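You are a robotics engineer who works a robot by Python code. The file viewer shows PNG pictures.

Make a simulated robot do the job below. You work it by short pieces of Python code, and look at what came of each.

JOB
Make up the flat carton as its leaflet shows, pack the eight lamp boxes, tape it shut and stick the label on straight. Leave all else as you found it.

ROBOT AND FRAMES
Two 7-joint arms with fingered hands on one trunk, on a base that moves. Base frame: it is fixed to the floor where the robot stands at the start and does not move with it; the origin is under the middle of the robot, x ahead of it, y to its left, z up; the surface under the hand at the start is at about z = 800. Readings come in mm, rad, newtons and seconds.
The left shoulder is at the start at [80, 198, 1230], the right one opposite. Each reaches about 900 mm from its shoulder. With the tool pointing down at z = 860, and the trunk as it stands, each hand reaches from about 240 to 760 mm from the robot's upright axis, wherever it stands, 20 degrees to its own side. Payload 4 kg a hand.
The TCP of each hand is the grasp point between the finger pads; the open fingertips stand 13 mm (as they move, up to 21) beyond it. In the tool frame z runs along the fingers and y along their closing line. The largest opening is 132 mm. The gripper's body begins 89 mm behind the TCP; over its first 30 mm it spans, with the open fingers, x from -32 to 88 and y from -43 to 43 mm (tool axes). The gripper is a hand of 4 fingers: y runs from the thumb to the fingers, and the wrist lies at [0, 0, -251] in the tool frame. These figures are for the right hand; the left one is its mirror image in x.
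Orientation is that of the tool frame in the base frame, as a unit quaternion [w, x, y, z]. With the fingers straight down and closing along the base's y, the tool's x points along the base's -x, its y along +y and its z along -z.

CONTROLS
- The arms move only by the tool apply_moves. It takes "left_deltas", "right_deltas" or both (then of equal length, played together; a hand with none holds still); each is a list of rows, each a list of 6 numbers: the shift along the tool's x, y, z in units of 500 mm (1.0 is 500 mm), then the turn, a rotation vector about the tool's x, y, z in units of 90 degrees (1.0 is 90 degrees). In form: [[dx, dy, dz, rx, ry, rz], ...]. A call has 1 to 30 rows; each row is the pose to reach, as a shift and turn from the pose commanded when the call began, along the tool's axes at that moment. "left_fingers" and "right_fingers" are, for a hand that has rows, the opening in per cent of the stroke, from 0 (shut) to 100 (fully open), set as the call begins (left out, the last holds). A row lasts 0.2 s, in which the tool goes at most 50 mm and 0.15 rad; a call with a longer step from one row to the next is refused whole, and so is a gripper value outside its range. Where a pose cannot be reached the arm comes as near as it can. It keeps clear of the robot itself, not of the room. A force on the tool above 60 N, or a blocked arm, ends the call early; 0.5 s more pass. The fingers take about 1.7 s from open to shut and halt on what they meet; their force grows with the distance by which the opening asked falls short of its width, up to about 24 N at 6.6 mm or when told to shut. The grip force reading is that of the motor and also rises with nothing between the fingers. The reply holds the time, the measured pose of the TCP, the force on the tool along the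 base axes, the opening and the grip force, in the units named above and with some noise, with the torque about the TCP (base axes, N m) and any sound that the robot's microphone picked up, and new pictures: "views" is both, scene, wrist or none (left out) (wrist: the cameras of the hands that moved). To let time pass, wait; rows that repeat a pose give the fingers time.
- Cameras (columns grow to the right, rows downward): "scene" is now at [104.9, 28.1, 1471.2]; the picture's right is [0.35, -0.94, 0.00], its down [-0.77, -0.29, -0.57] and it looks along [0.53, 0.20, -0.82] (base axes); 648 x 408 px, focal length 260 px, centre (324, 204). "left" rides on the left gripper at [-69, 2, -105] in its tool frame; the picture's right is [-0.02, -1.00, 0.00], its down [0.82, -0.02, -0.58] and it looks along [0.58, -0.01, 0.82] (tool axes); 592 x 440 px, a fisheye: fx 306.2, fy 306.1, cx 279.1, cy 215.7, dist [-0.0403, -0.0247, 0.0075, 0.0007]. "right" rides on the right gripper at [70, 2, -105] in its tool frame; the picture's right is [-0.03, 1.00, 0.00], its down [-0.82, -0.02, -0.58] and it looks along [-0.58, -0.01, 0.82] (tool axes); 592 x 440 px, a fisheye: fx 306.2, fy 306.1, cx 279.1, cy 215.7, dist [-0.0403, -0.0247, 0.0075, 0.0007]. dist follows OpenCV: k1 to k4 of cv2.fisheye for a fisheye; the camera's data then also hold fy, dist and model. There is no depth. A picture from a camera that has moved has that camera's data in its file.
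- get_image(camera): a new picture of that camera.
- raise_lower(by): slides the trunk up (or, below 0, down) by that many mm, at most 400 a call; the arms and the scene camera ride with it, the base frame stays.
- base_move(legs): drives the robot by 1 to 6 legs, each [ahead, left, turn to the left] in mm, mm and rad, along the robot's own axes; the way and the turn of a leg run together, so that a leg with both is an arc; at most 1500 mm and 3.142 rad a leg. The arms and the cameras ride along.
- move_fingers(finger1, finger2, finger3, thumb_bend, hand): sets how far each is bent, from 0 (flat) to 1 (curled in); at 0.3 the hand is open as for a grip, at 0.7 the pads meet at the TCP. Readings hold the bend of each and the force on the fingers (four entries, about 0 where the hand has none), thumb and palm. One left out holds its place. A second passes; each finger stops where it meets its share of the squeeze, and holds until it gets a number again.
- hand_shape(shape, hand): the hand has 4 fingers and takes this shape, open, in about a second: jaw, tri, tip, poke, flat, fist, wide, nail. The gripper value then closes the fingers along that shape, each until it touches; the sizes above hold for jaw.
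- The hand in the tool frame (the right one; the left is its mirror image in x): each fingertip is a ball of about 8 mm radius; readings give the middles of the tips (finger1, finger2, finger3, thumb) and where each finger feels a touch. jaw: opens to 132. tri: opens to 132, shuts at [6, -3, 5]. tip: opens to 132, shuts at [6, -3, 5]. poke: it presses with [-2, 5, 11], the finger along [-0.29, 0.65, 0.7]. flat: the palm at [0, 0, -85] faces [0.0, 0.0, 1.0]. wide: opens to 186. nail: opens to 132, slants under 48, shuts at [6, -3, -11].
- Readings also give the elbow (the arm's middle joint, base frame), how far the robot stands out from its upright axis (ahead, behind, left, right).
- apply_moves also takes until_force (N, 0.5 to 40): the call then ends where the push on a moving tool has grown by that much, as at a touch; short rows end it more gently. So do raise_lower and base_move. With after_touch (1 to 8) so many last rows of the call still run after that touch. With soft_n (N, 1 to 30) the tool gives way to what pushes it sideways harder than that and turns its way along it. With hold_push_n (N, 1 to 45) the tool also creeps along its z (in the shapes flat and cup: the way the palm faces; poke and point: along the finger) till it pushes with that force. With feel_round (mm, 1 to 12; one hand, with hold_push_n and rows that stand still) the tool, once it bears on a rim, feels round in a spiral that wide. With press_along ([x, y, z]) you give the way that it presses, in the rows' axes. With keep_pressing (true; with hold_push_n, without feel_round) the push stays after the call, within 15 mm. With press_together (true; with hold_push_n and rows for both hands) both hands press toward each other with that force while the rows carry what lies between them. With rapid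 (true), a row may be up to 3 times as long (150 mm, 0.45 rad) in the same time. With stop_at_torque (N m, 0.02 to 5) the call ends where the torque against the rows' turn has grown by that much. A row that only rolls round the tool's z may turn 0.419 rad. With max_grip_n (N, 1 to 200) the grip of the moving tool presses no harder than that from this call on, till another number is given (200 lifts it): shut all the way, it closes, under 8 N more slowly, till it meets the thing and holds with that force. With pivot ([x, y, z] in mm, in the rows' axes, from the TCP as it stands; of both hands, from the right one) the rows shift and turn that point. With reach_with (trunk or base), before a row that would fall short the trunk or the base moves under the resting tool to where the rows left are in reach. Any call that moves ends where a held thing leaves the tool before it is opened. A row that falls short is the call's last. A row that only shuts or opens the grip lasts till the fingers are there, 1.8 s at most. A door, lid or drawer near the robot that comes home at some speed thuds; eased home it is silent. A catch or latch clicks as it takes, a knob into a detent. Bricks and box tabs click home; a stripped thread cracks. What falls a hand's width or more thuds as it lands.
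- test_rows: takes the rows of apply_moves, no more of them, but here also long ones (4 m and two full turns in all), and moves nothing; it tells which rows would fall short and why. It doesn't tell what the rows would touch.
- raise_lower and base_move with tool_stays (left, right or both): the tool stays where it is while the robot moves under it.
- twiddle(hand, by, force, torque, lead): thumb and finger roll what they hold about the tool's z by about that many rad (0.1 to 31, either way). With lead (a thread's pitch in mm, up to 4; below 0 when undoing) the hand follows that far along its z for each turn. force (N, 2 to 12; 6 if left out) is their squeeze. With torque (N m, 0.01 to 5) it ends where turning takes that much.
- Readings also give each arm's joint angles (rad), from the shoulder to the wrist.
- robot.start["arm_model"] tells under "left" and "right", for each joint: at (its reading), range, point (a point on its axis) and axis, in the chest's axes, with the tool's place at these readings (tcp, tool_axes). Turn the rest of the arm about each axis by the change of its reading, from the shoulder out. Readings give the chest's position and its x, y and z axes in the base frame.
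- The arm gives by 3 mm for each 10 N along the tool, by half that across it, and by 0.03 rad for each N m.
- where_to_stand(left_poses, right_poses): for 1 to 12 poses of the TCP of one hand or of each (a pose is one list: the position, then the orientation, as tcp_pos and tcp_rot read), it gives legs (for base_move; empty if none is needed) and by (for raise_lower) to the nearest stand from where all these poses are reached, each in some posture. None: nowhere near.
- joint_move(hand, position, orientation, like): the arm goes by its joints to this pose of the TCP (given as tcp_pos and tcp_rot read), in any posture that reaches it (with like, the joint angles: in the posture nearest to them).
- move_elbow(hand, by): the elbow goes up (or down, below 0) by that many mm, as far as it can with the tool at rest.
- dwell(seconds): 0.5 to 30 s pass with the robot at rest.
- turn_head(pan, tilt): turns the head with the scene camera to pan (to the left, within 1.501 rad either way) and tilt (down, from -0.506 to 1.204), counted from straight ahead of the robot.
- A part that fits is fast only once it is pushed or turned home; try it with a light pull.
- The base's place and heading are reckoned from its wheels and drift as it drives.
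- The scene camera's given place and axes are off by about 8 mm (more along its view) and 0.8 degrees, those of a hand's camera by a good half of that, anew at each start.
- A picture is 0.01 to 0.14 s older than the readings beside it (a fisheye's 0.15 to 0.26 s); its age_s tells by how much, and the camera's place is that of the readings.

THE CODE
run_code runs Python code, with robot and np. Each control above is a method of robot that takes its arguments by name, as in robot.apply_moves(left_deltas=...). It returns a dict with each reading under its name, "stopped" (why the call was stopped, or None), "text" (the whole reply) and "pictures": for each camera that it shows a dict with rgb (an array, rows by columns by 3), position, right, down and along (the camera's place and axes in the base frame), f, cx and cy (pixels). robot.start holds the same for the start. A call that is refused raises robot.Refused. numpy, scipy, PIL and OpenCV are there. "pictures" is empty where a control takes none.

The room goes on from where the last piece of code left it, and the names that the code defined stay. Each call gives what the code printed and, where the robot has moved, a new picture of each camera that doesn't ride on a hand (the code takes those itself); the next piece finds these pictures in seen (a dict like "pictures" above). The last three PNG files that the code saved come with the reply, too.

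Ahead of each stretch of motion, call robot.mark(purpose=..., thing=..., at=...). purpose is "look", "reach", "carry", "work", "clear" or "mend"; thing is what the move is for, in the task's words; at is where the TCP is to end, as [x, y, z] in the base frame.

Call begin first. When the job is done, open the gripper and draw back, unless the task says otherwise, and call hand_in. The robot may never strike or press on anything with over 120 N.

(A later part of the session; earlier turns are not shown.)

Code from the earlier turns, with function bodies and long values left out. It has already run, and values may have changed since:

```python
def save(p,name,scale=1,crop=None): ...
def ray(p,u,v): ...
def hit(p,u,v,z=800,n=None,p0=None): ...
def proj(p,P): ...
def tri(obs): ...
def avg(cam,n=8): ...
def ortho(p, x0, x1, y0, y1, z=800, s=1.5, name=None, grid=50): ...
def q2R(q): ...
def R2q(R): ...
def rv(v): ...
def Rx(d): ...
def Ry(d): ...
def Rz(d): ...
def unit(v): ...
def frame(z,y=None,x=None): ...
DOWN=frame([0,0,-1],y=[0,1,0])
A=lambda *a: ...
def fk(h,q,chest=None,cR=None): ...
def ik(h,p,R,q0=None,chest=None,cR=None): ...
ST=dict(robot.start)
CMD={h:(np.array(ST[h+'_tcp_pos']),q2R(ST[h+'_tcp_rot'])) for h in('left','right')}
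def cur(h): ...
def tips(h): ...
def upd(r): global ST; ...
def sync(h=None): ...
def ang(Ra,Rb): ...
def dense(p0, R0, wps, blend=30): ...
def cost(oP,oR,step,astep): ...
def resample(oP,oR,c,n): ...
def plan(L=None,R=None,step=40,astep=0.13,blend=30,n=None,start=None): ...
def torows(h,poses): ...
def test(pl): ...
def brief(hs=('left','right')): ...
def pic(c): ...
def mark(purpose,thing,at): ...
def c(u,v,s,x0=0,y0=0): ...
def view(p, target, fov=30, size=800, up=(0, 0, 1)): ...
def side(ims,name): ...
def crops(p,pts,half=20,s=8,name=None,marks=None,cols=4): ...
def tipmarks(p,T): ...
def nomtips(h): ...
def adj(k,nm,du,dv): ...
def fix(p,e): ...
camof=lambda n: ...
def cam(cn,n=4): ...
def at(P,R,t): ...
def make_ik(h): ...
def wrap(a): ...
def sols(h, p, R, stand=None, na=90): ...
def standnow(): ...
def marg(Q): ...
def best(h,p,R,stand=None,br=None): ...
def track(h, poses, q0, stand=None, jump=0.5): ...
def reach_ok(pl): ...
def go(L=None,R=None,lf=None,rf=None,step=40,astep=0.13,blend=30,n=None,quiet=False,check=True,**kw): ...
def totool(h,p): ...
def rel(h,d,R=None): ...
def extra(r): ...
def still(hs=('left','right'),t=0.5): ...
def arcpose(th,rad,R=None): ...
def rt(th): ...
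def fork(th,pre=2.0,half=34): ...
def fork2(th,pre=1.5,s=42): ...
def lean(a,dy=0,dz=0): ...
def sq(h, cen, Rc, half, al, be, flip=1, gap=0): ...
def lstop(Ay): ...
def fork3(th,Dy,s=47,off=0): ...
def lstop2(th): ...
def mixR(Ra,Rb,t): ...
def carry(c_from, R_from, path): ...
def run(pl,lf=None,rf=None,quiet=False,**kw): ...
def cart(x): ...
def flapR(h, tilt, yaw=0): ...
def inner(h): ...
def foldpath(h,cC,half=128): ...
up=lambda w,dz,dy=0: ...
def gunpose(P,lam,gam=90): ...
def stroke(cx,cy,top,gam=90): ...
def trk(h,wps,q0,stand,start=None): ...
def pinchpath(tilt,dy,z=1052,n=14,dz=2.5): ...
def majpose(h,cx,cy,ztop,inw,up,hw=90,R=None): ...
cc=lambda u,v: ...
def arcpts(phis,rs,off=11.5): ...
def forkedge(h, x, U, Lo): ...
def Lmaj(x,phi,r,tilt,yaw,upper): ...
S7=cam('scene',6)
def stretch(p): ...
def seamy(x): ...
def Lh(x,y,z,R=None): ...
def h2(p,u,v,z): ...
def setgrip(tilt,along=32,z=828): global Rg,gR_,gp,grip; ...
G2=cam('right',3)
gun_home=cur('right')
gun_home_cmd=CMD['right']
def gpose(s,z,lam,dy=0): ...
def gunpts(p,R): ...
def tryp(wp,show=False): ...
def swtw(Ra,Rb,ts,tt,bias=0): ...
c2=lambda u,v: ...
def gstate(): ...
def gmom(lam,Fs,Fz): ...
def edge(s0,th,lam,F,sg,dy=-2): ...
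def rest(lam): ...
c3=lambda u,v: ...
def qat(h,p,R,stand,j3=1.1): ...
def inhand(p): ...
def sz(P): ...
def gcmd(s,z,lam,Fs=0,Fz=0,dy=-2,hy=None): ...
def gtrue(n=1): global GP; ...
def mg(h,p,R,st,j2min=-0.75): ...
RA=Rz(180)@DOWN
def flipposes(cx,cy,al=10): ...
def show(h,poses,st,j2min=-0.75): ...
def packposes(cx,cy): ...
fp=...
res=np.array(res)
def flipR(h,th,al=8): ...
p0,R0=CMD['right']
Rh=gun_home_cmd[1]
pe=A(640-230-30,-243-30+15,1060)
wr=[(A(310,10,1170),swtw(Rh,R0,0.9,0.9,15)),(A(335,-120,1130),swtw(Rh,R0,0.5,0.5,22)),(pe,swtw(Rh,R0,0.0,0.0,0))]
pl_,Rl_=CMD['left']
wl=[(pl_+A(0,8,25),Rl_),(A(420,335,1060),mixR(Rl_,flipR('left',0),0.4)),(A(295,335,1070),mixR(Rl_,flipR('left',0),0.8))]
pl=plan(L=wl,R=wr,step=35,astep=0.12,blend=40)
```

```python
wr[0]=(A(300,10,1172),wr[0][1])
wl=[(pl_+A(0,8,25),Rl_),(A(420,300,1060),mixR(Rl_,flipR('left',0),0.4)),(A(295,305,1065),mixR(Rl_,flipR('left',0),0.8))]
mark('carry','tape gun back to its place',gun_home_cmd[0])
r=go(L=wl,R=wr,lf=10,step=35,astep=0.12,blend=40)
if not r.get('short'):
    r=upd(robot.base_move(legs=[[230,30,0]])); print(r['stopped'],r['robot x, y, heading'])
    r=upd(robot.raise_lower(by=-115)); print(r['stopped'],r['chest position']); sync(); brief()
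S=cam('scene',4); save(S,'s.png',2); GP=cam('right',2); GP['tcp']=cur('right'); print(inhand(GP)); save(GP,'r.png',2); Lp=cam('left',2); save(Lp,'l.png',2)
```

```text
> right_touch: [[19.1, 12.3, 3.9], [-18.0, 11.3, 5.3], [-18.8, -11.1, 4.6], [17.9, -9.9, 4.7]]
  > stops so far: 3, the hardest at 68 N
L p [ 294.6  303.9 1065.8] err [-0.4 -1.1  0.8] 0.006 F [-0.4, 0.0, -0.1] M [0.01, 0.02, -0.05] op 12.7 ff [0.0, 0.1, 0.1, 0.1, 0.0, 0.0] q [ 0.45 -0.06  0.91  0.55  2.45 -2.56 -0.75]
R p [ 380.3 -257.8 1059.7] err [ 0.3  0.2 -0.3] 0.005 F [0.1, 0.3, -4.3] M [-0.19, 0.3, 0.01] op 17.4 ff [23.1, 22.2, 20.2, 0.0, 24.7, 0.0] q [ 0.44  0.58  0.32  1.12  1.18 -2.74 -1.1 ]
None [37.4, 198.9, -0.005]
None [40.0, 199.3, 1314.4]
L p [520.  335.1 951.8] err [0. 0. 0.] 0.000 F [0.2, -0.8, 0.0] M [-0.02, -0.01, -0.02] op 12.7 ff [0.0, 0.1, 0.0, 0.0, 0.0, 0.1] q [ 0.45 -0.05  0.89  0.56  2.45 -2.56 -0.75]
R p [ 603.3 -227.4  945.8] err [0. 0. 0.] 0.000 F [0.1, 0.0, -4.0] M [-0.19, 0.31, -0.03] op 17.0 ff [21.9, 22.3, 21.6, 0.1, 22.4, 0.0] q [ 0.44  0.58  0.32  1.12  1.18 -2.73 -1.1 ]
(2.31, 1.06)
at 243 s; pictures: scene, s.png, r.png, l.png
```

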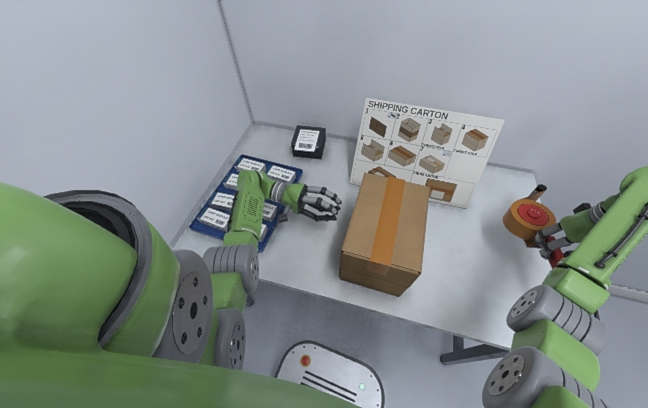

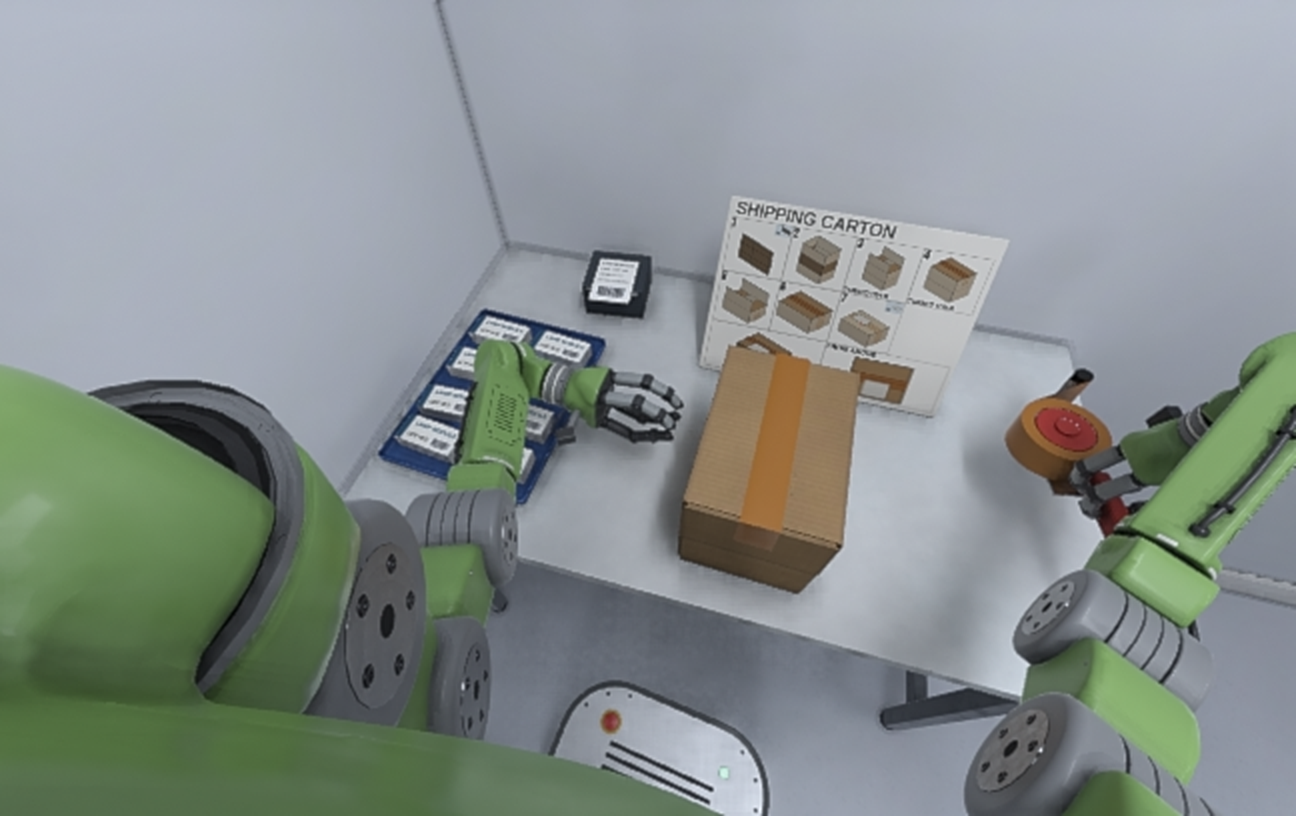

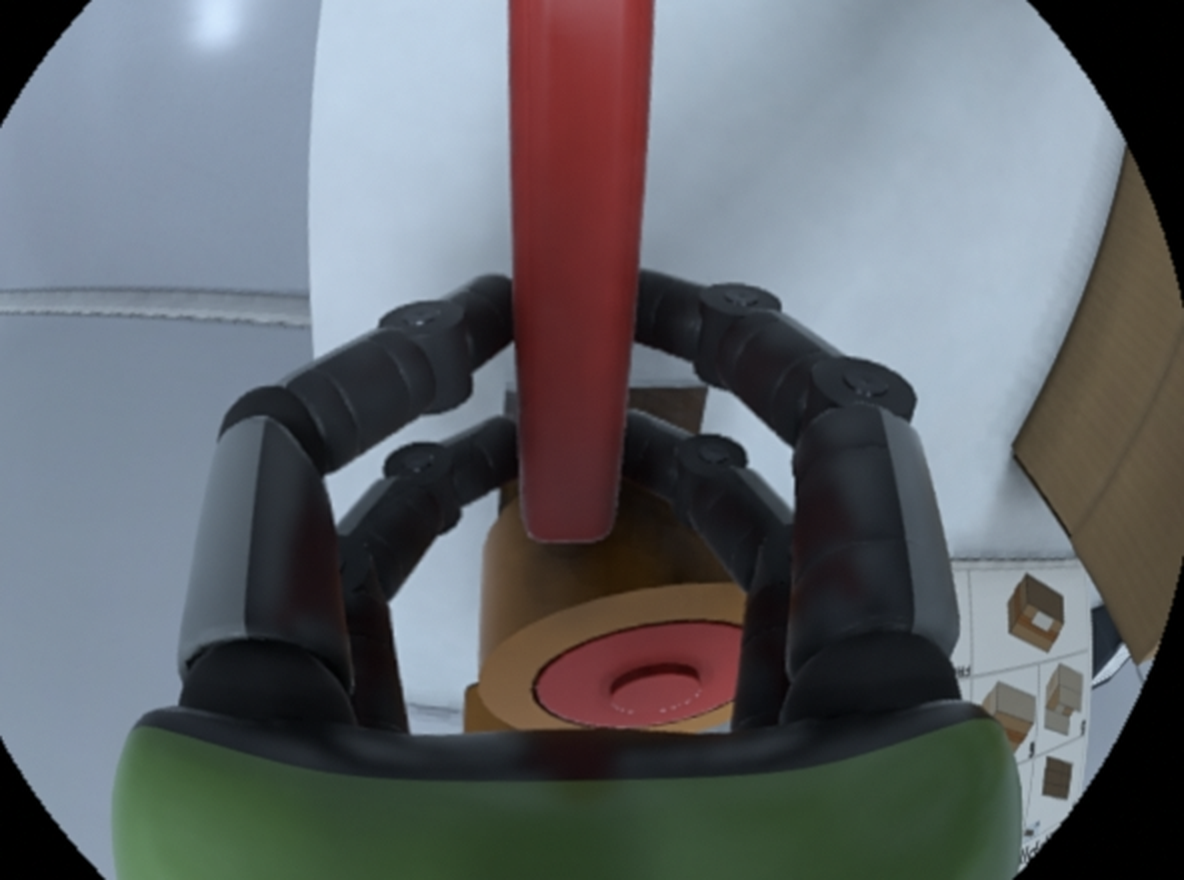

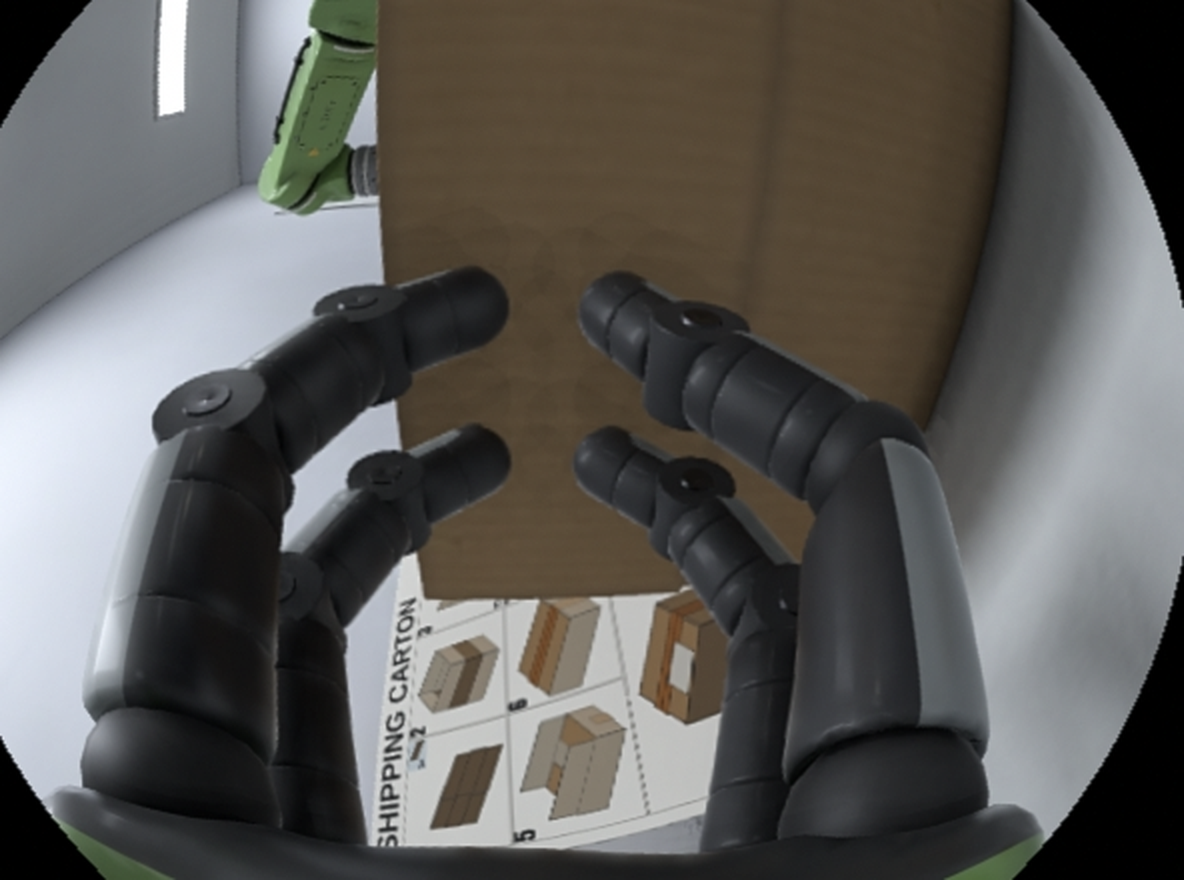

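```python
print('leaflet BR now',hit(S,935/2-.25,416/2-.25,z=803).round(1),' before',hit(S7,*c(930+60-0,540-120,6,280,160),z=803).round(1))
ph,Rh=gun_home_cmd
mark('carry','tape gun back to its place',ph)
r=go(R=[(ph+A(0,1,35),Rh),(ph+A(0,1,12),Rh)],step=28,blend=15,quiet=True)
r=go(R=[(ph+A(0,1,0),Rh)],step=4,until_force=8)
G8=cam('right',2); side([G2['rgb'],G8['rgb']],'r.png')
```

```text
leaflet BR now [787.3 -72.5 803. ]  before [786.3 -73.1 803. ]
  > right_touch: [[19.2, 10.3, 4.6], [-18.2, 9.6, 4.2], [-19.0, -12.1, 3.6], [18.2, -10.5, 5.2]]
  > stops so far: 3, the hardest at 68 N
R p [ 641.6 -243.7  828.5] err [ 1.4 -0.9  0.5] 0.008 F [0.0, -0.8, 2.1] M [0.03, -0.19, -0.05] op 17.0 ff [20.7, 24.9, 26.5, 0.0, 19.6, 0.0] q [ 0.44  0.86 -0.09  0.83  0.64 -1.94 -1.65]
at 247 s; pictures: scene, r.png
```

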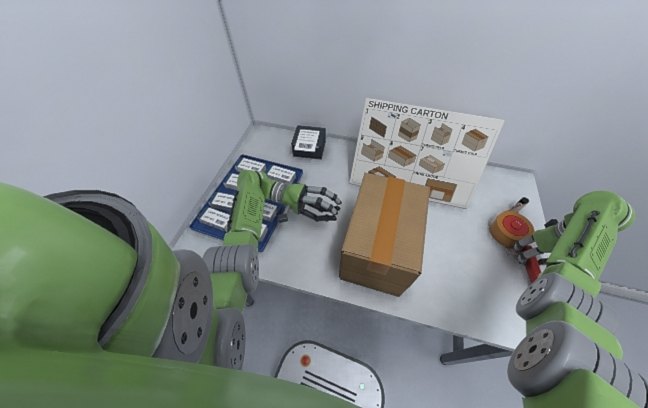

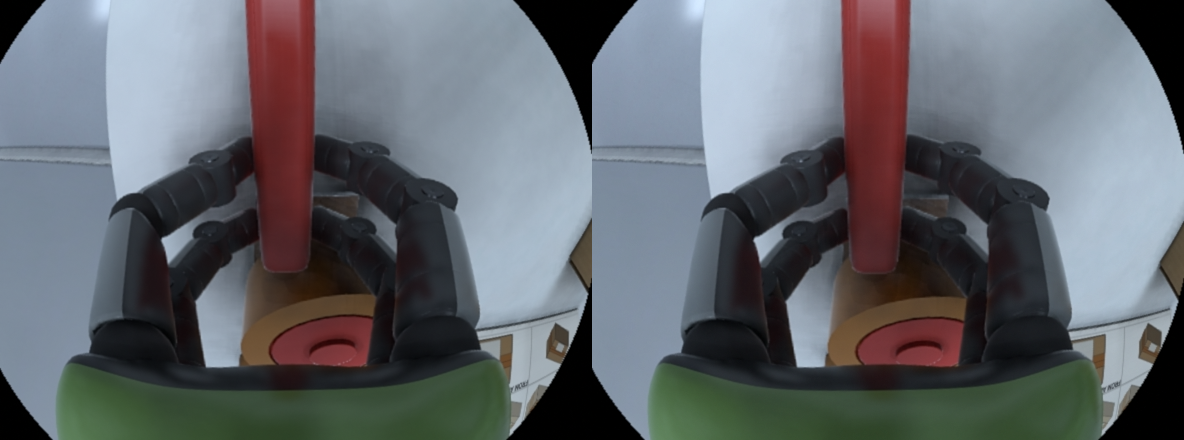

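```python
S=cam('scene',5); save(S,'s.png',8,(325,165,440,305))
```

```text
at 247 s; pictures: s.png
```

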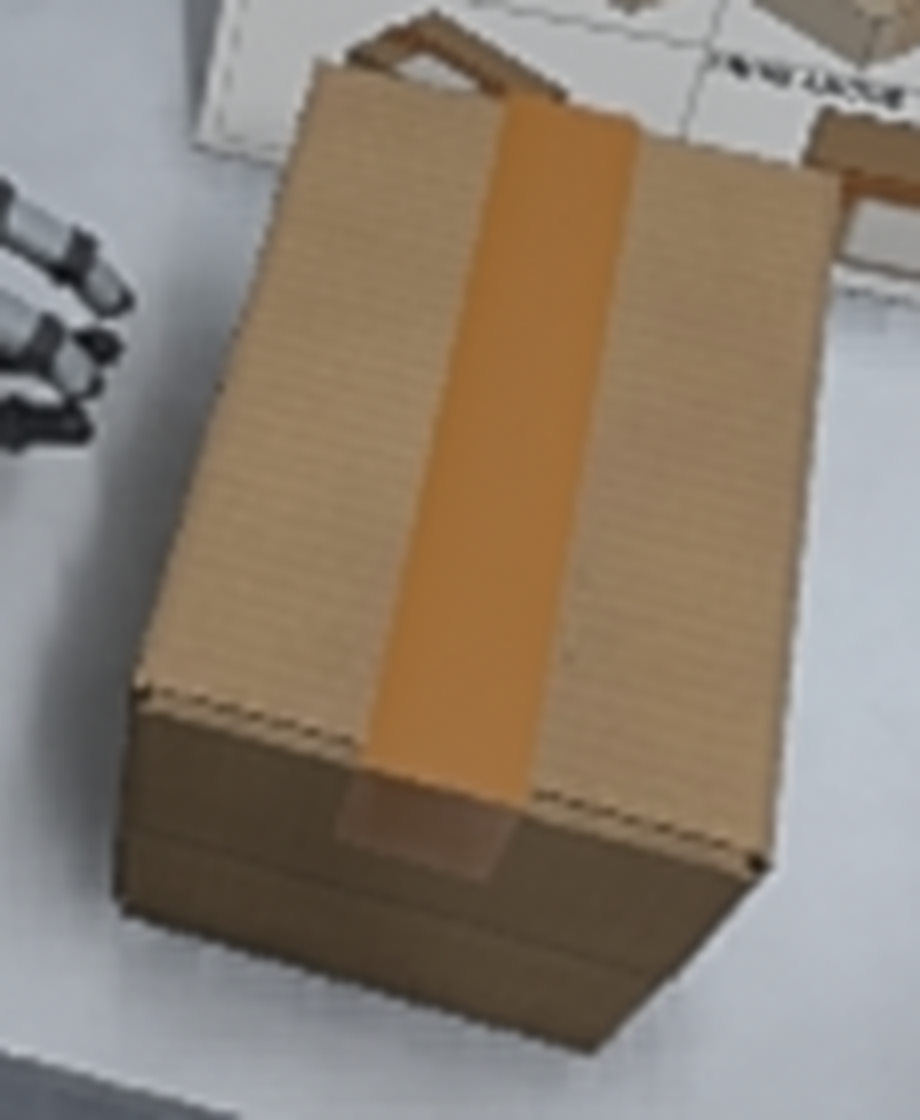

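```python
c4=lambda u,v: c(u,v,8,325,165)
Pc={nm:hit(S,*c4(*uv),z=992) for nm,uv in [('FL',(317,60)),('FR',(843,177)),('NL',(133,683)),('NR',(776,858))]}
print({k:v.round(1) for k,v in Pc.items()})
cen=sum(Pc.values())/4; ax=(Pc['FL']+Pc['FR']-Pc['NL']-Pc['NR'])/2; yaw=np.degrees(np.arctan2(ax[1],ax[0])); print(cen,yaw,np.linalg.norm(ax),np.linalg.norm(Pc['FL']-Pc['FR']),np.linalg.norm(Pc['NL']-Pc['NR']))
print('tape end',hit(S,*c4(413,858),n=Rz(yaw)@A(1,0,0),p0=cen-Rz(yaw)@A(133,0,0)).round(1))
def flippose(h,cen,yaw,th,half,al=8):
    sg=1 if h=='left' else -1; R=Rz(yaw)@flipR(h,th,al)
    return (cen+Rz(yaw)@A(0,sg*(half+14+1.5),0),R)
C0=A(cen[0],cen[1],930)
def flippath(half):
    P=[(C0,yaw,0),(C0+A(0,0,30),yaw,3),(C0+A(0,5,75),yaw,35),(A(520,205,1010),yaw*0.6,70),(A(520,215,1005),yaw*0.4,100),(A(520,225,985),yaw*0.2,135),(A(520,232,930),0,165),(A(520,235,885),0,180)]
    return {h:[flippose(h,c_,y_,t_,half) for c_,y_,t_ in P] for h in('left','right')},P
fp,P=flippath(91-5)
for h in fp:
    pl=plan(**{h[0].upper():fp[h][1:]},start={h:fp[h][0]},step=30,astep=0.12,blend=0)
    q=mg(h,*fp[h][0],standnow())[1]; m,path=track(h,pl[h],q,standnow()); print(h,len(pl[h]),m); print(path[::4] if m>-5 else path)
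# lowest and farthest corner on the way
cor=np.array([[sx*133,0,z] for sx in(-1,1) for z in(62,-130)])
for (c0_,_,t0),(c1_,_,t1) in zip(P[:-1],P[1:]):
    W=np.vstack([c0_+(c1_-c0_)*t+cor@Ry(t0+(t1-t0)*t).T for t in np.linspace(0,1,6)]); print(t0,W[:,2].min().round(),W[:,0].max().round(),W[:,0].min().round())
```

```text
{'FL': array([649.1, 288.9, 992. ]), 'FR': array([661.5, 102.4, 992. ]), 'NL': array([392.4, 273.7, 992. ]), 'NR': array([405.6,  87. , 992. ])}
[527.15817031 187.98606899 992.        ] 3.4069439672236608 256.78266430881115 186.91975251525832 187.1200539688955
tape end [394.5 178.9 931.8]
left 27 0.32
[[ 0.35 -0.06  0.84  0.49  2.54 -2.4  -0.88]
 [ 0.37 -0.21  0.92  0.72  2.5  -2.3  -0.31]
 [ 0.4  -0.32  1.15  0.6   2.45 -2.29  0.15]
 [ 0.43 -0.36  1.27  0.52  2.39 -2.31  0.61]
 [ 0.44 -0.33  1.3   0.46  2.35 -2.35  1.09]
 [ 0.45 -0.22  1.18  0.48  2.34 -2.43  1.6 ]
 [ 0.44 -0.03  0.93  0.42  2.3  -2.49  1.99]]
right 27 0.17
[[ 0.36  0.22  0.63  0.35  2.69 -2.68 -0.72]
 [ 0.37  0.01  0.85  0.52  2.63 -2.53 -0.19]
 [ 0.37 -0.18  1.15  0.41  2.5  -2.39  0.16]
 [ 0.36 -0.3   1.34  0.34  2.37 -2.29  0.55]
 [ 0.34 -0.34  1.4   0.31  2.27 -2.24  0.97]
 [ 0.31 -0.3   1.34  0.35  2.21 -2.22  1.42]
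 [ 0.29 -0.16  1.16  0.27  2.15 -2.22  1.77]]
0 800.0 663.0 388.0
3 816.0 674.0 344.0
35 820.0 672.0 339.0
70 841.0 624.0 352.0
100 846.0 658.0 334.0
135 835.0 667.0 334.0
165 823.0 665.0 358.0
at 247 s; pictures: none, as the robot has not moved
```

```python
def flippose(h,cen,yaw,th,half,al):
    # cen: middle between the leading fingertips of the two hands
    sg=1 if h=='left' else -1; R=Rz(yaw)@flipR(h,th,al)
    R0_=flipR(h,0,0); ys=-np.sign(R0_[2,1])*14.6
    return (at(cen+Rz(yaw)@A(0,sg*(half+9),0),R,A(0,ys,5)),R)
C0=A(cen[0],cen[1],917)
def flippath(half):
    P=[(C0,yaw,0,2),(C0+A(0,0,30),yaw,3,3),(C0+A(0,5,80),yaw,35,6),(A(520,205,1005),yaw*0.6,70,9),(A(520,215,1005),yaw*0.4,100,11),(A(520,225,990),yaw*0.2,135,13),(A(520,232,940),0,165,14),(A(520,235,892),0,180,14)]
    return {h:[flippose(h,c_,y_,t_,half,a_) for c_,y_,t_,a_ in P] for h in('left','right')},P
pr_=flippose('right',C0,yaw,0,92+12,2); pl_=flippose('left',C0,yaw,0,92+12,2)
p0,R0=CMD['right']
wr=[(p0+A(0,0,50),R0),(A(585,-130,930),Rz(-12)@mixR(R0,pr_[1],0.25)),(A(550,0,945),Rz(-8)@mixR(R0,pr_[1],0.7)),pr_]
pl=plan(L=[pl_],R=wr,step=35,astep=0.12,blend=35)
for h in pl:
    m,path=track(h,pl[h],np.array(ST[h+'_joint angles']),standnow()); print(h,len(pl[h]),m); print(path[::3] if m>-5 else path)
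print(test(pl))
```

```text
left 16 0.33
[[ 0.45 -0.06  1.01  0.37  2.4  -2.53 -0.85]
 [ 0.44 -0.05  0.95  0.42  2.41 -2.51 -0.85]
 [ 0.43 -0.04  0.88  0.48  2.43 -2.5  -0.86]
 [ 0.42 -0.02  0.8   0.54  2.44 -2.48 -0.86]
 [ 0.4  -0.    0.72  0.61  2.45 -2.46 -0.87]
 [ 0.39  0.02  0.62  0.68  2.46 -2.44 -0.88]]
right 16 0.19
[[ 0.43  0.74  0.22  0.7   0.68 -2.04 -1.59]
 [ 0.45  0.4   0.79  0.58  1.15 -2.39 -1.17]
 [ 0.48  0.2   1.08  0.43  1.54 -2.49 -0.95]
 [ 0.5   0.12  1.07  0.41  1.91 -2.55 -0.86]
 [ 0.47  0.13  0.91  0.39  2.23 -2.59 -0.83]
 [ 0.4   0.3   0.61  0.24  2.53 -2.67 -0.89]]
every row is in reach
at 247 s; pictures: scene
```

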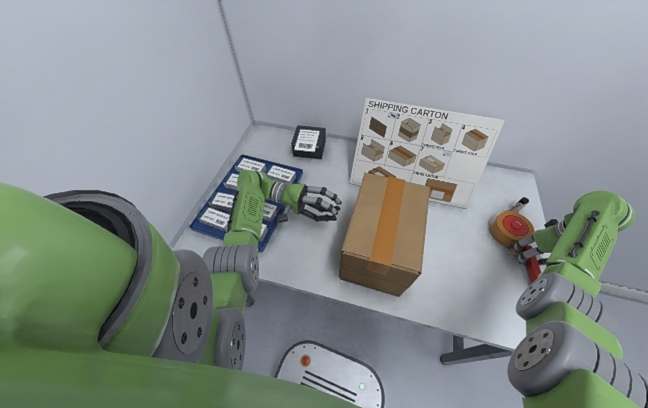

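```python
mark('clear','tape gun',p0+A(0,0,45))
r=run({'right':[(p0+A(0,0,z),R0) for z in(0,0,0,8,25,45)]},rf=28,quiet=True); print(r['stopped'])
mark('reach','carton, both long walls',pr_[0])
wr[0]=(p0+A(-5,10,65),R0)
r=go(L=[pl_],R=wr,rf=10,step=35,astep=0.12,blend=30)
Lp=cam('left',2); Rp=cam('right',2); side([Lp['rgb'],Rp['rgb']],'r.png'); print(tips('left').round(1),tips('right').round(1))
```

```text
None
  > stops so far: 3, the hardest at 68 N
L p [521.1 305.6 929.9] err [ 1.  -0.7 -1.5] 0.006 F [-0.9, 0.7, 0.0] M [-0.05, -0.01, -0.02] op 12.7 ff [0.0, 0.1, 0.0, 0.1, 0.1, 0.0] q [ 0.39 -0.    0.75  0.53  2.44 -2.44 -0.94]
R p [534.9  70.3 929.8] err [ 0.7  0.6 -1.6] 0.003 F [0.1, 0.3, -0.3] M [0.03, 0.02, -0.02] op 13.8 ff [0.0, 0.0, 0.0, 0.1, 0.0, 0.0] q [ 0.4   0.29  0.54  0.37  2.57 -2.69 -0.83]
[[502.9 299.9 945.2]
 [539.9 302.3 944.6]
 [539.5 302.  915.7]
 [503.7 299.4 916.6]] [[516.7  74.1 943.4]
 [553.4  75.4 943.8]
 [553.5  77.1 915.2]
 [516.8  75.6 915.5]]
at 254 s; pictures: scene, r.png
```

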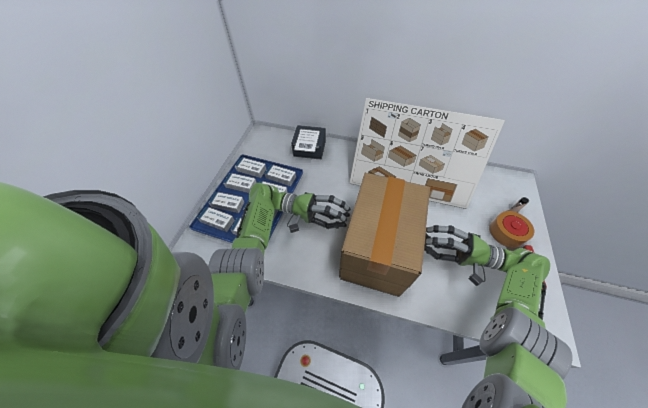

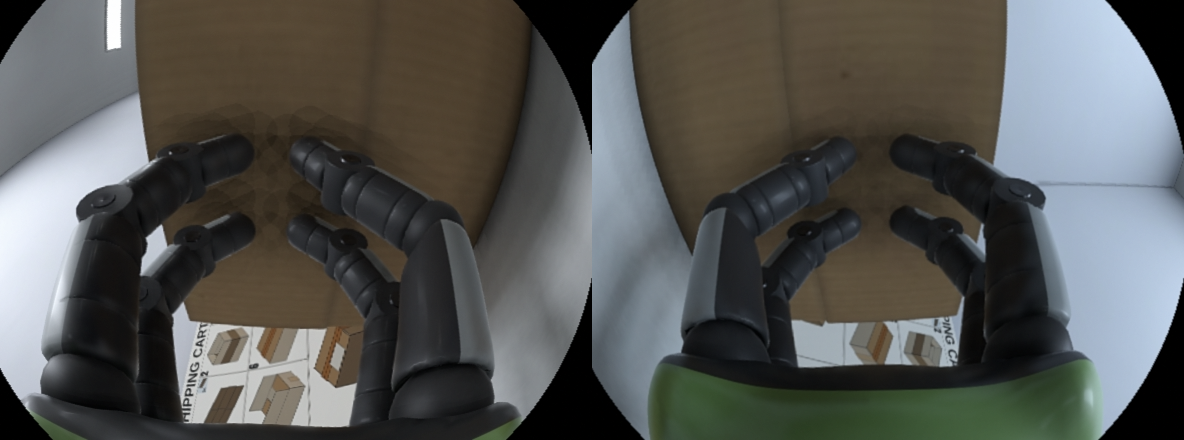

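```python
HALF=87
mark('reach','carton, both long walls',flippose('right',C0,yaw,0,HALF,2)[0])
r=go(L=[flippose('left',C0,yaw,0,HALF,2)],R=[flippose('right',C0,yaw,0,HALF,2)],step=5)
print(tips('left').round(1),tips('right').round(1))
```

```text
> left_touch: [[-17.7, 12.9, 13.7], [19.4, 13.8, 14.8], [18.6, -10.8, 13.0], [-17.7, -13.6, 13.6]]
  > right_touch: [[18.8, 12.7, 14.0], [-17.6, 14.1, 14.9], [-18.5, -11.5, 12.9], [20.2, -15.7, 13.0]]
  > stops so far: 3, the hardest at 68 N
L p [523.1 294.4 929.6] err [ 2.   5.1 -1.8] 0.007 F [-0.3, 19.4, -0.5] M [0.07, 0.02, 0.03] op 14.4 ff [2.8, 2.9, 7.2, 0.0, 6.4, 0.0] q [ 0.37 -0.03  0.76  0.56  2.41 -2.39 -0.96]
R p [535.3  81.2 929.6] err [ 2.1 -5.5 -1.8] 0.010 F [0.1, -18.4, 0.2] M [-0.09, -0.03, 0.11] op 15.1 ff [2.3, 3.2, 4.8, 0.0, 9.0, 0.1] q [ 0.38  0.26  0.56  0.39  2.53 -2.64 -0.86]
[[504.8 288.7 944.9]
 [541.9 291.1 944.3]
 [542.6 290.4 916.5]
 [506.3 288.6 916.1]] [[517.3  84.9 944.8]
 [552.6  86.7 944.6]
 [553.9  87.1 916.1]
 [516.5  84.7 915.9]]
at 256 s; pictures: scene
```

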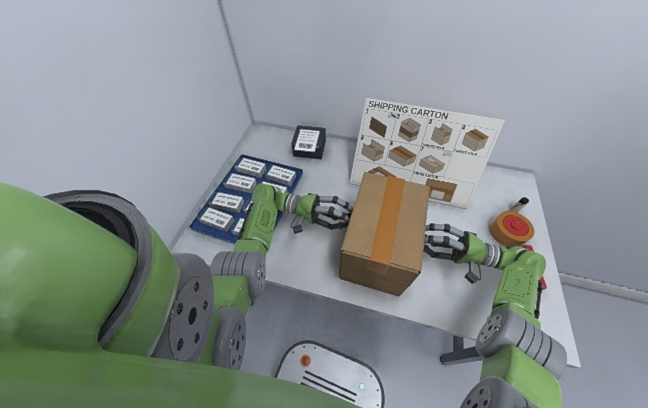

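```python
HALF=88.5
fp,P=flippath(HALF)
pl=plan(L=fp['left'][1:],R=fp['right'][1:],step=25,astep=0.11,blend=0); N=len(pl['left']); print(N,reach_ok(pl))
mark('carry','turn the carton over',fp['right'][-1][0])
k=N//2
r=run({h:v[:k] for h,v in pl.items()})
S=cam('scene',2); save(S,'s.png',3,(230,110,540,330))
```

```text
30 True
  > left_touch: [-, -, [19.7, -12.6, 14.2], [-18.1, -15.6, 14.0]]
  > right_touch: [-, -, [-18.9, -14.2, 14.2], [19.3, -16.2, 14.3]]
  > stops so far: 3, the hardest at 68 N
L p [ 530.4  321.2 1004.8] err [ 0.4  5.  -0.8] 0.008 F [-0.1, 15.9, -0.5] M [-0.08, -0.04, -0.19] op 11.6 ff [0.0, 0.0, 5.0, 0.0, 11.7, 0.0] q [ 0.44 -0.32  1.24  0.49  2.37 -2.27  0.62]
R p [ 537.8  100.5 1005.1] err [ 1.8 -5.8 -0.5] 0.004 F [0.4, -16.4, -0.6] M [0.1, 0.02, 0.26] op 12.7 ff [0.0, 0.0, 5.1, 0.0, 11.4, 0.1] q [ 0.37 -0.26  1.23  0.43  2.35 -2.26  0.6 ]
at 259 s; pictures: scene, s.png
```

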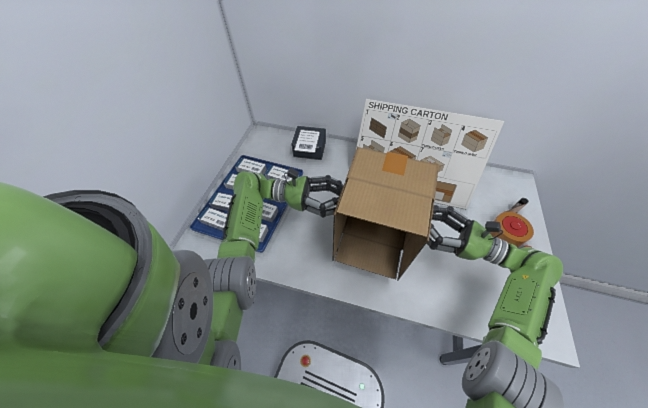

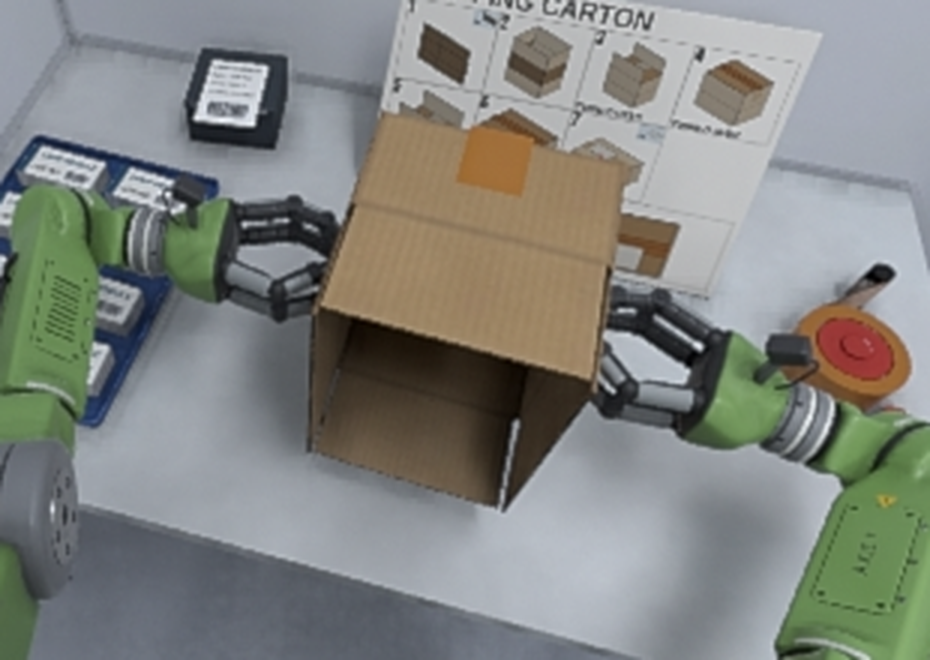

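```python
r=run({h:v[k:] for h,v in pl.items()})
S=cam('scene',4); save(S,'s.png',6,(300,150,450,320)); print(tips('left').round(1),tips('right').round(1))
```

```text
> left_touch: [-, -, [19.4, -12.6, 13.9], [-17.9, -15.1, 14.3]]
  > right_touch: [-, -, [-20.1, -6.9, 12.2], [16.1, -8.7, 11.4]]
  > stops so far: 3, the hardest at 68 N
L p [520.7 343.5 879.6] err [0.7 2.6 0.6] 0.004 F [0.5, 9.4, -0.2] M [-0.08, -0.04, 0.04] op 13.1 ff [0.0, 0.0, 3.6, 0.0, 6.4, 0.0] q [ 0.44  0.06  0.91  0.26  2.1  -2.41  2.03]
R p [521.8 127.6 880.8] err [ 1.8 -1.5  1.8] 0.007 F [-0.9, -9.4, -0.4] M [0.03, 0.04, -0.04] op 11.9 ff [0.0, 0.0, 3.2, 0.0, 6.9, 0.0] q [ 0.28 -0.06  1.18  0.02  1.95 -2.12  1.81]
[[539.  342.  864.7]
 [502.9 340.8 864.1]
 [502.3 334.1 892.6]
 [539.1 335.  892. ]] [[539.7 129.7 867.3]
 [503.6 129.9 867.3]
 [503.9 132.6 888.8]
 [539.6 131.3 888.1]]
at 263 s; pictures: scene, s.png
```

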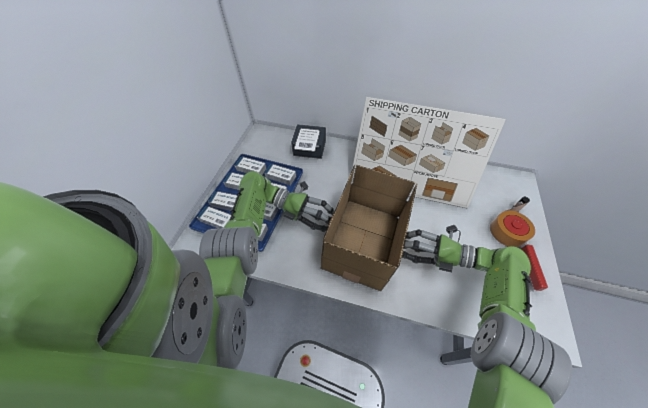

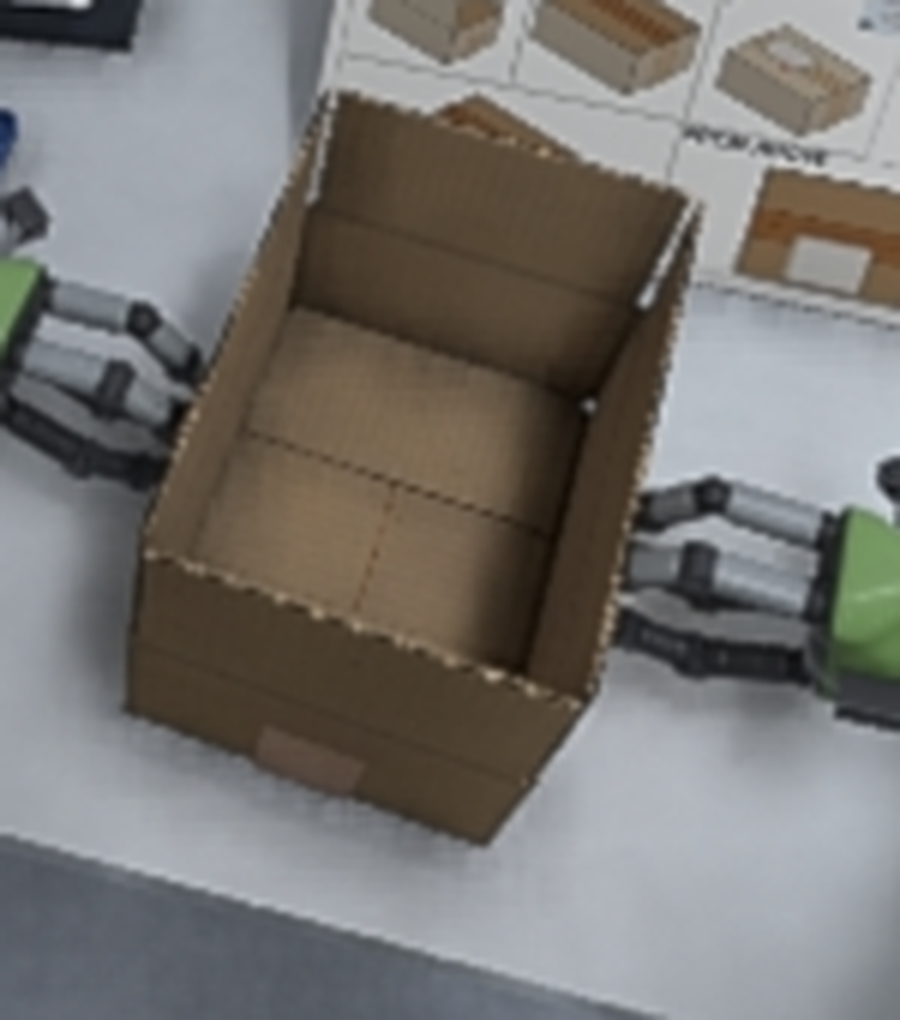

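```python
mark('carry','set the carton down upright',CMD['right'][0]-A(0,0,17))
r=go(L=[rel('left',A(0,0,-18))],R=[rel('right',A(0,0,-18))],step=5,until_force=3)
print(tips('left').round(1),tips('right').round(1))
```

```text
> left_touch: [-, -, [20.3, -16.0, 15.0], [-21.8, -18.8, 14.9]]
  > right_touch: [-, -, [-23.1, -9.8, 12.3], [16.0, -11.9, 13.2]]
  > stops so far: 3, the hardest at 68 N
  > stopped in row 3 (right hand): the force on the tool changed by as much as was asked; the commanded pose now lies on the row's line, as far along as the tool got
STOPPED
L p [521.2 345.5 875.9] err [1.2 4.6 0. ] 0.010 F [0.3, 4.1, -0.5] M [-0.02, -0.01, 0.03] op 11.8 ff [0.0, 0.1, 0.9, 0.1, 3.0, 0.0] q [ 0.45  0.07  0.9   0.26  2.1  -2.41  2.02]
R p [521.5 123.4 875. ] err [ 1.5 -5.7  0. ] 0.009 F [0.3, -4.6, -0.7] M [0.02, -0.01, -0.03] op 12.6 ff [0.0, 0.0, 1.0, 0.0, 3.1, 0.0] q [ 0.29 -0.05  1.17  0.03  1.96 -2.13  1.81]
[[539.4 344.  861. ]
 [503.3 342.6 860.4]
 [502.5 335.9 890.8]
 [539.4 335.6 889.3]] [[539.4 125.4 861.6]
 [503.3 125.9 861.5]
 [503.6 130.8 885.8]
 [538.9 129.4 884.7]]
at 264 s; pictures: scene
```

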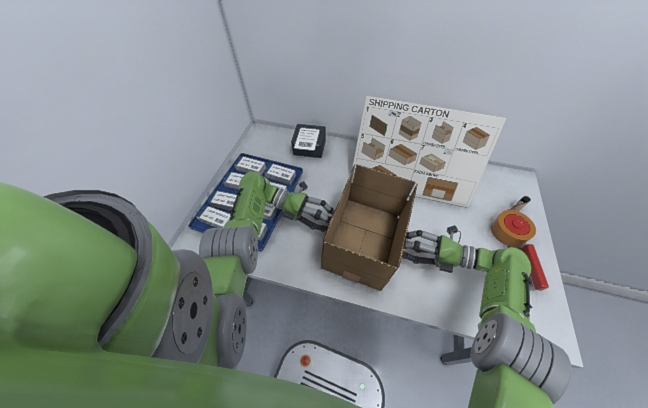

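```python
sync()
r=go(L=[rel('left',A(0,-1.2,-12))],R=[rel('right',A(0,1.2,-12))],step=5)
print(tips('left').round(1),tips('right').round(1))
S=cam('scene',4); save(S,'s.png',6,(300,150,450,320))
```

```text
> left_touch: [-, -, [18.0, -14.6, 15.3], [-16.7, -16.5, 14.0]]
  > right_touch: [-, -, [-22.9, -11.1, 14.1], [14.8, -14.3, 14.4]]
  > stops so far: 3, the hardest at 68 N
L p [520.9 346.6 863.7] err [-0.3  2.3 -0.2] 0.008 F [-1.8, 9.0, 2.2] M [-0.18, -0.06, 0.02] op 13.1 ff [0.0, 0.0, 2.8, 0.0, 6.1, 0.1] q [ 0.45  0.1   0.85  0.25  2.08 -2.4   1.98]
R p [523.5 125.7 864.5] err [2.  1.1 1.5] 0.006 F [0.2, -7.7, 2.6] M [0.16, -0.02, -0.07] op 13.0 ff [0.1, 0.1, 1.1, 0.0, 6.5, 0.0] q [ 0.29 -0.03  1.12  0.05  1.95 -2.12  1.79]
[[539.2 345.1 848.9]
 [503.2 343.7 848.1]
 [502.7 337.1 877.7]
 [539.6 338.  877.5]] [[541.5 127.8 851.2]
 [505.4 128.2 850.9]
 [506.2 132.2 875.1]
 [541.2 133.2 876.3]]
at 265 s; pictures: scene, s.png
```

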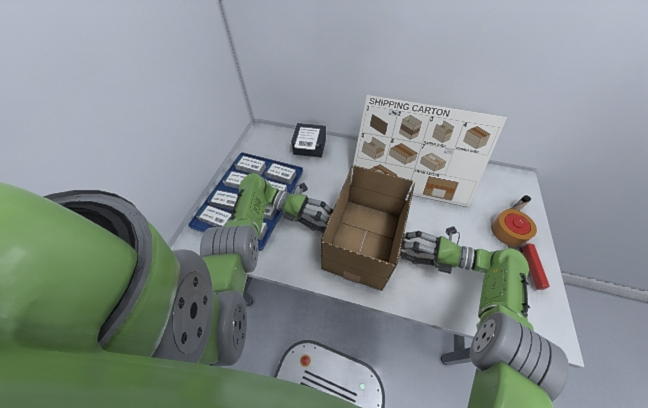

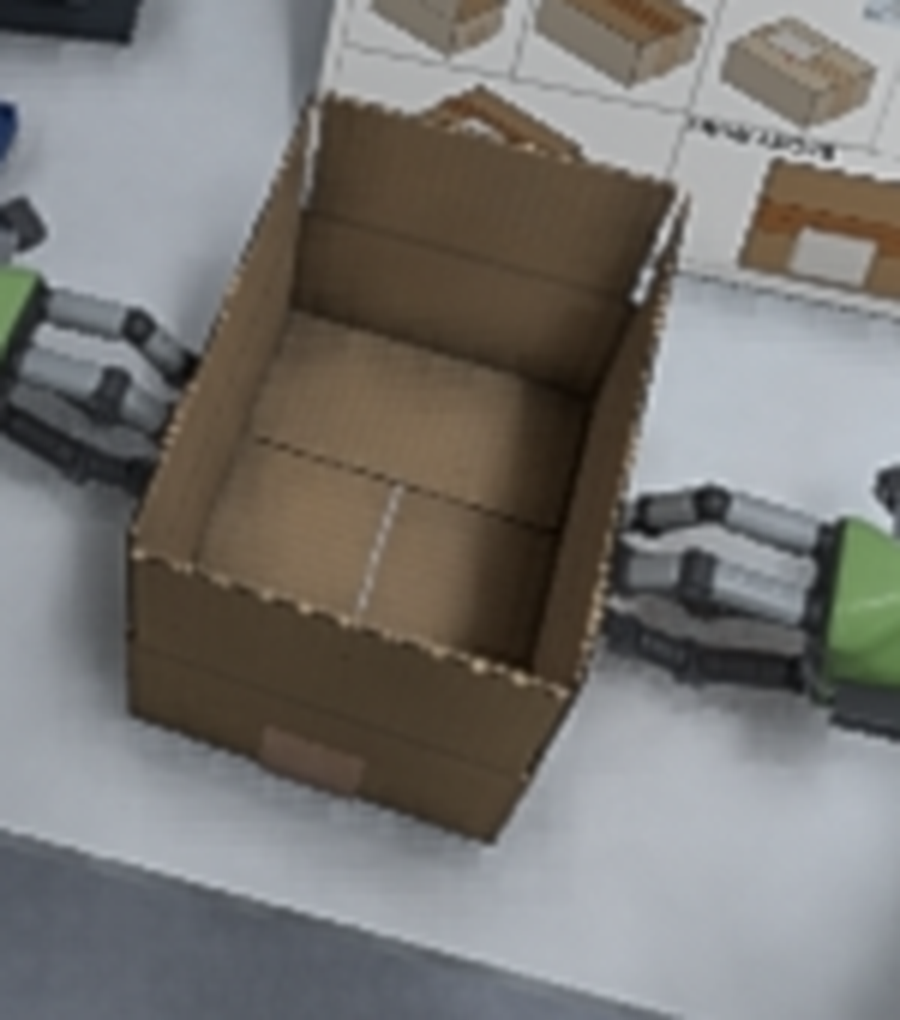

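```python
def swtw2(Ra,Rb,ts,tt,sign):
    ax=np.cross(Ra[:,2],Rb[:,2]); an=np.arctan2(np.linalg.norm(ax),Ra[:,2]@Rb[:,2]); ax=unit(ax)
    Rm=rv(ax*an)@Ra; D=Rm.T@Rb; tw=np.arctan2(D[1,0],D[0,0])
    if tw*sign<0: tw+=2*np.pi*sign
    return rv(ax*an*ts)@Ra@rv(A(0,0,tw*tt))
pL,RL_=CMD['left']; pR,RR_=CMD['right']
RRr=Rx(35)@DOWN
for sg in(1,-1):
    wl=[(pL+A(0,18,5),RL_),(A(510,400,910),swtw2(RL_,RA,0.3,0.25,sg)),(A(480,440,915),swtw2(RL_,RA,0.65,0.6,sg)),(A(440,460,895),RA)]
    wr=[(pR+A(0,-18,5),RR_),(A(515,70,910),swtw2(RR_,RRr,0.3,0.25,-sg)),(A(500,15,940),swtw2(RR_,RRr,0.65,0.6,-sg)),(A(490,-40,950),RRr)]
    pl=plan(L=wl,R=wr,step=35,astep=0.14,blend=20)
    for h in pl:
        m,path=track(h,pl[h],np.array(ST[h+'_joint angles']),standnow()); print(sg,h,len(pl[h]),m); print(path[::6] if m>-5 else path)
```

```text
1 left 25 0.11
[[ 0.47  0.11  0.74  0.47  2.16 -2.53  2.1 ]
 [ 0.47 -0.14  1.3   0.38  1.88 -2.55  1.46]
 [ 0.42 -0.31  1.4   0.67  1.73 -2.71  0.9 ]
 [ 0.32 -0.46  1.45  0.9   1.47 -2.74  0.17]
 [ 0.19 -0.6   1.27  1.32  1.1  -2.65 -0.66]]
1 right 25 0.06
[[ 0.33 -0.04  0.88  0.48  2.05 -2.28  1.98]
 [ 0.38 -0.17  1.12  0.6   2.01 -2.46  1.48]
 [ 0.41 -0.25  1.34  0.57  1.97 -2.6   0.84]
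 [ 0.44 -0.28  1.5   0.49  1.89 -2.7   0.11]
 [ 0.46 -0.33  1.52  0.64  1.84 -2.79 -0.58]]
-1 left 25 -7
10
-1 right 25 -7
10
at 265 s; pictures: none, as the robot has not moved
```

```python
mark('clear','carton',pR+A(0,-22,4))
r=go(L=[(pL+A(0,22,4),RL_)],R=[(pR+A(0,-22,4),RR_)],step=12,quiet=True)
mark('reach','first lamp box',A(480,570,925))
r=upd(robot.raise_lower(by=70)); sync(); print(r['chest position'])
pL,RL_=CMD['left']; pR,RR_=CMD['right']
RRr=Ry(-15)@Rx(35)@DOWN
wl=[(A(510,400,940),swtw2(RL_,RA,0.3,0.25,1)),(A(480,440,935),swtw2(RL_,RA,0.65,0.6,1)),(A(440,460,925),RA)]
wr=[(A(515,65,945),swtw2(RR_,RRr,0.3,0.25,-1)),(A(510,5,960),swtw2(RR_,RRr,0.65,0.6,-1)),(A(500,-40,970),RRr)]
pl=plan(L=wl,R=wr,step=35,astep=0.14,blend=20)
ok=True
for h in pl:
    m,path=track(h,pl[h],np.array(ST[h+'_joint angles']),standnow()); print(h,len(pl[h]),m); ok&=m>0.1
if ok and reach_ok(pl):
    r=run(pl,lf=86)
    if not r.get('short'):
        r=upd(robot.base_move(legs=[[40,120,0]])); print(r['stopped'],r['robot x, y, heading'],r['chest position']); sync(); brief()
S=cam('scene',4); save(S,'s.png',2); LB=cam('left',4); save(LB,'l.png',2)
```

```text
[39.4, 201.2, 1370.6]
left 25 0.27
right 25 0.4
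  > stops so far: 3, the hardest at 68 N
L p [440.2 458.7 925.7] err [ 0.2 -1.3  0.7] 0.003 F [0.3, 0.3, -0.3] M [-0.02, -0.02, 0.02] op 113.1 ff [0.0, 0.0, 0.0, 0.0, 0.0, 0.0] q [ 0.19 -0.5   1.    1.44  1.01 -2.53 -0.75]
R p [498.1 -40.6 971.8] err [-1.9 -0.6  1.8] 0.005 F [0.7, 0.6, 0.5] M [0.0, 0.02, -0.03] op 13.1 ff [0.0, 0.1, 0.0, 0.0, 0.0, 0.1] q [ 0.51 -0.26  0.86  1.35  1.74 -2.57 -0.86]
None [75.4, 319.4, -0.001] [79.7, 319.5, 1376.1]
L p [481.1 578.8 924.5] err [0. 0. 0.] 0.000 F [0.0, -0.1, -0.6] M [0.0, -0.01, -0.01] op 113.1 ff [0.0, 0.0, 0.0, 0.1, 0.1, 0.1] q [ 0.19 -0.5   1.    1.45  1.01 -2.52 -0.76]
R p [540.2  79.8 972.1] err [0. 0. 0.] 0.000 F [0.3, -0.2, 0.0] M [-0.02, -0.06, -0.01] op 13.1 ff [0.0, 0.1, 0.0, 0.0, 0.1, 0.1] q [ 0.51 -0.26  0.86  1.35  1.74 -2.56 -0.87]
at 274 s; pictures: scene, s.png, l.png
```

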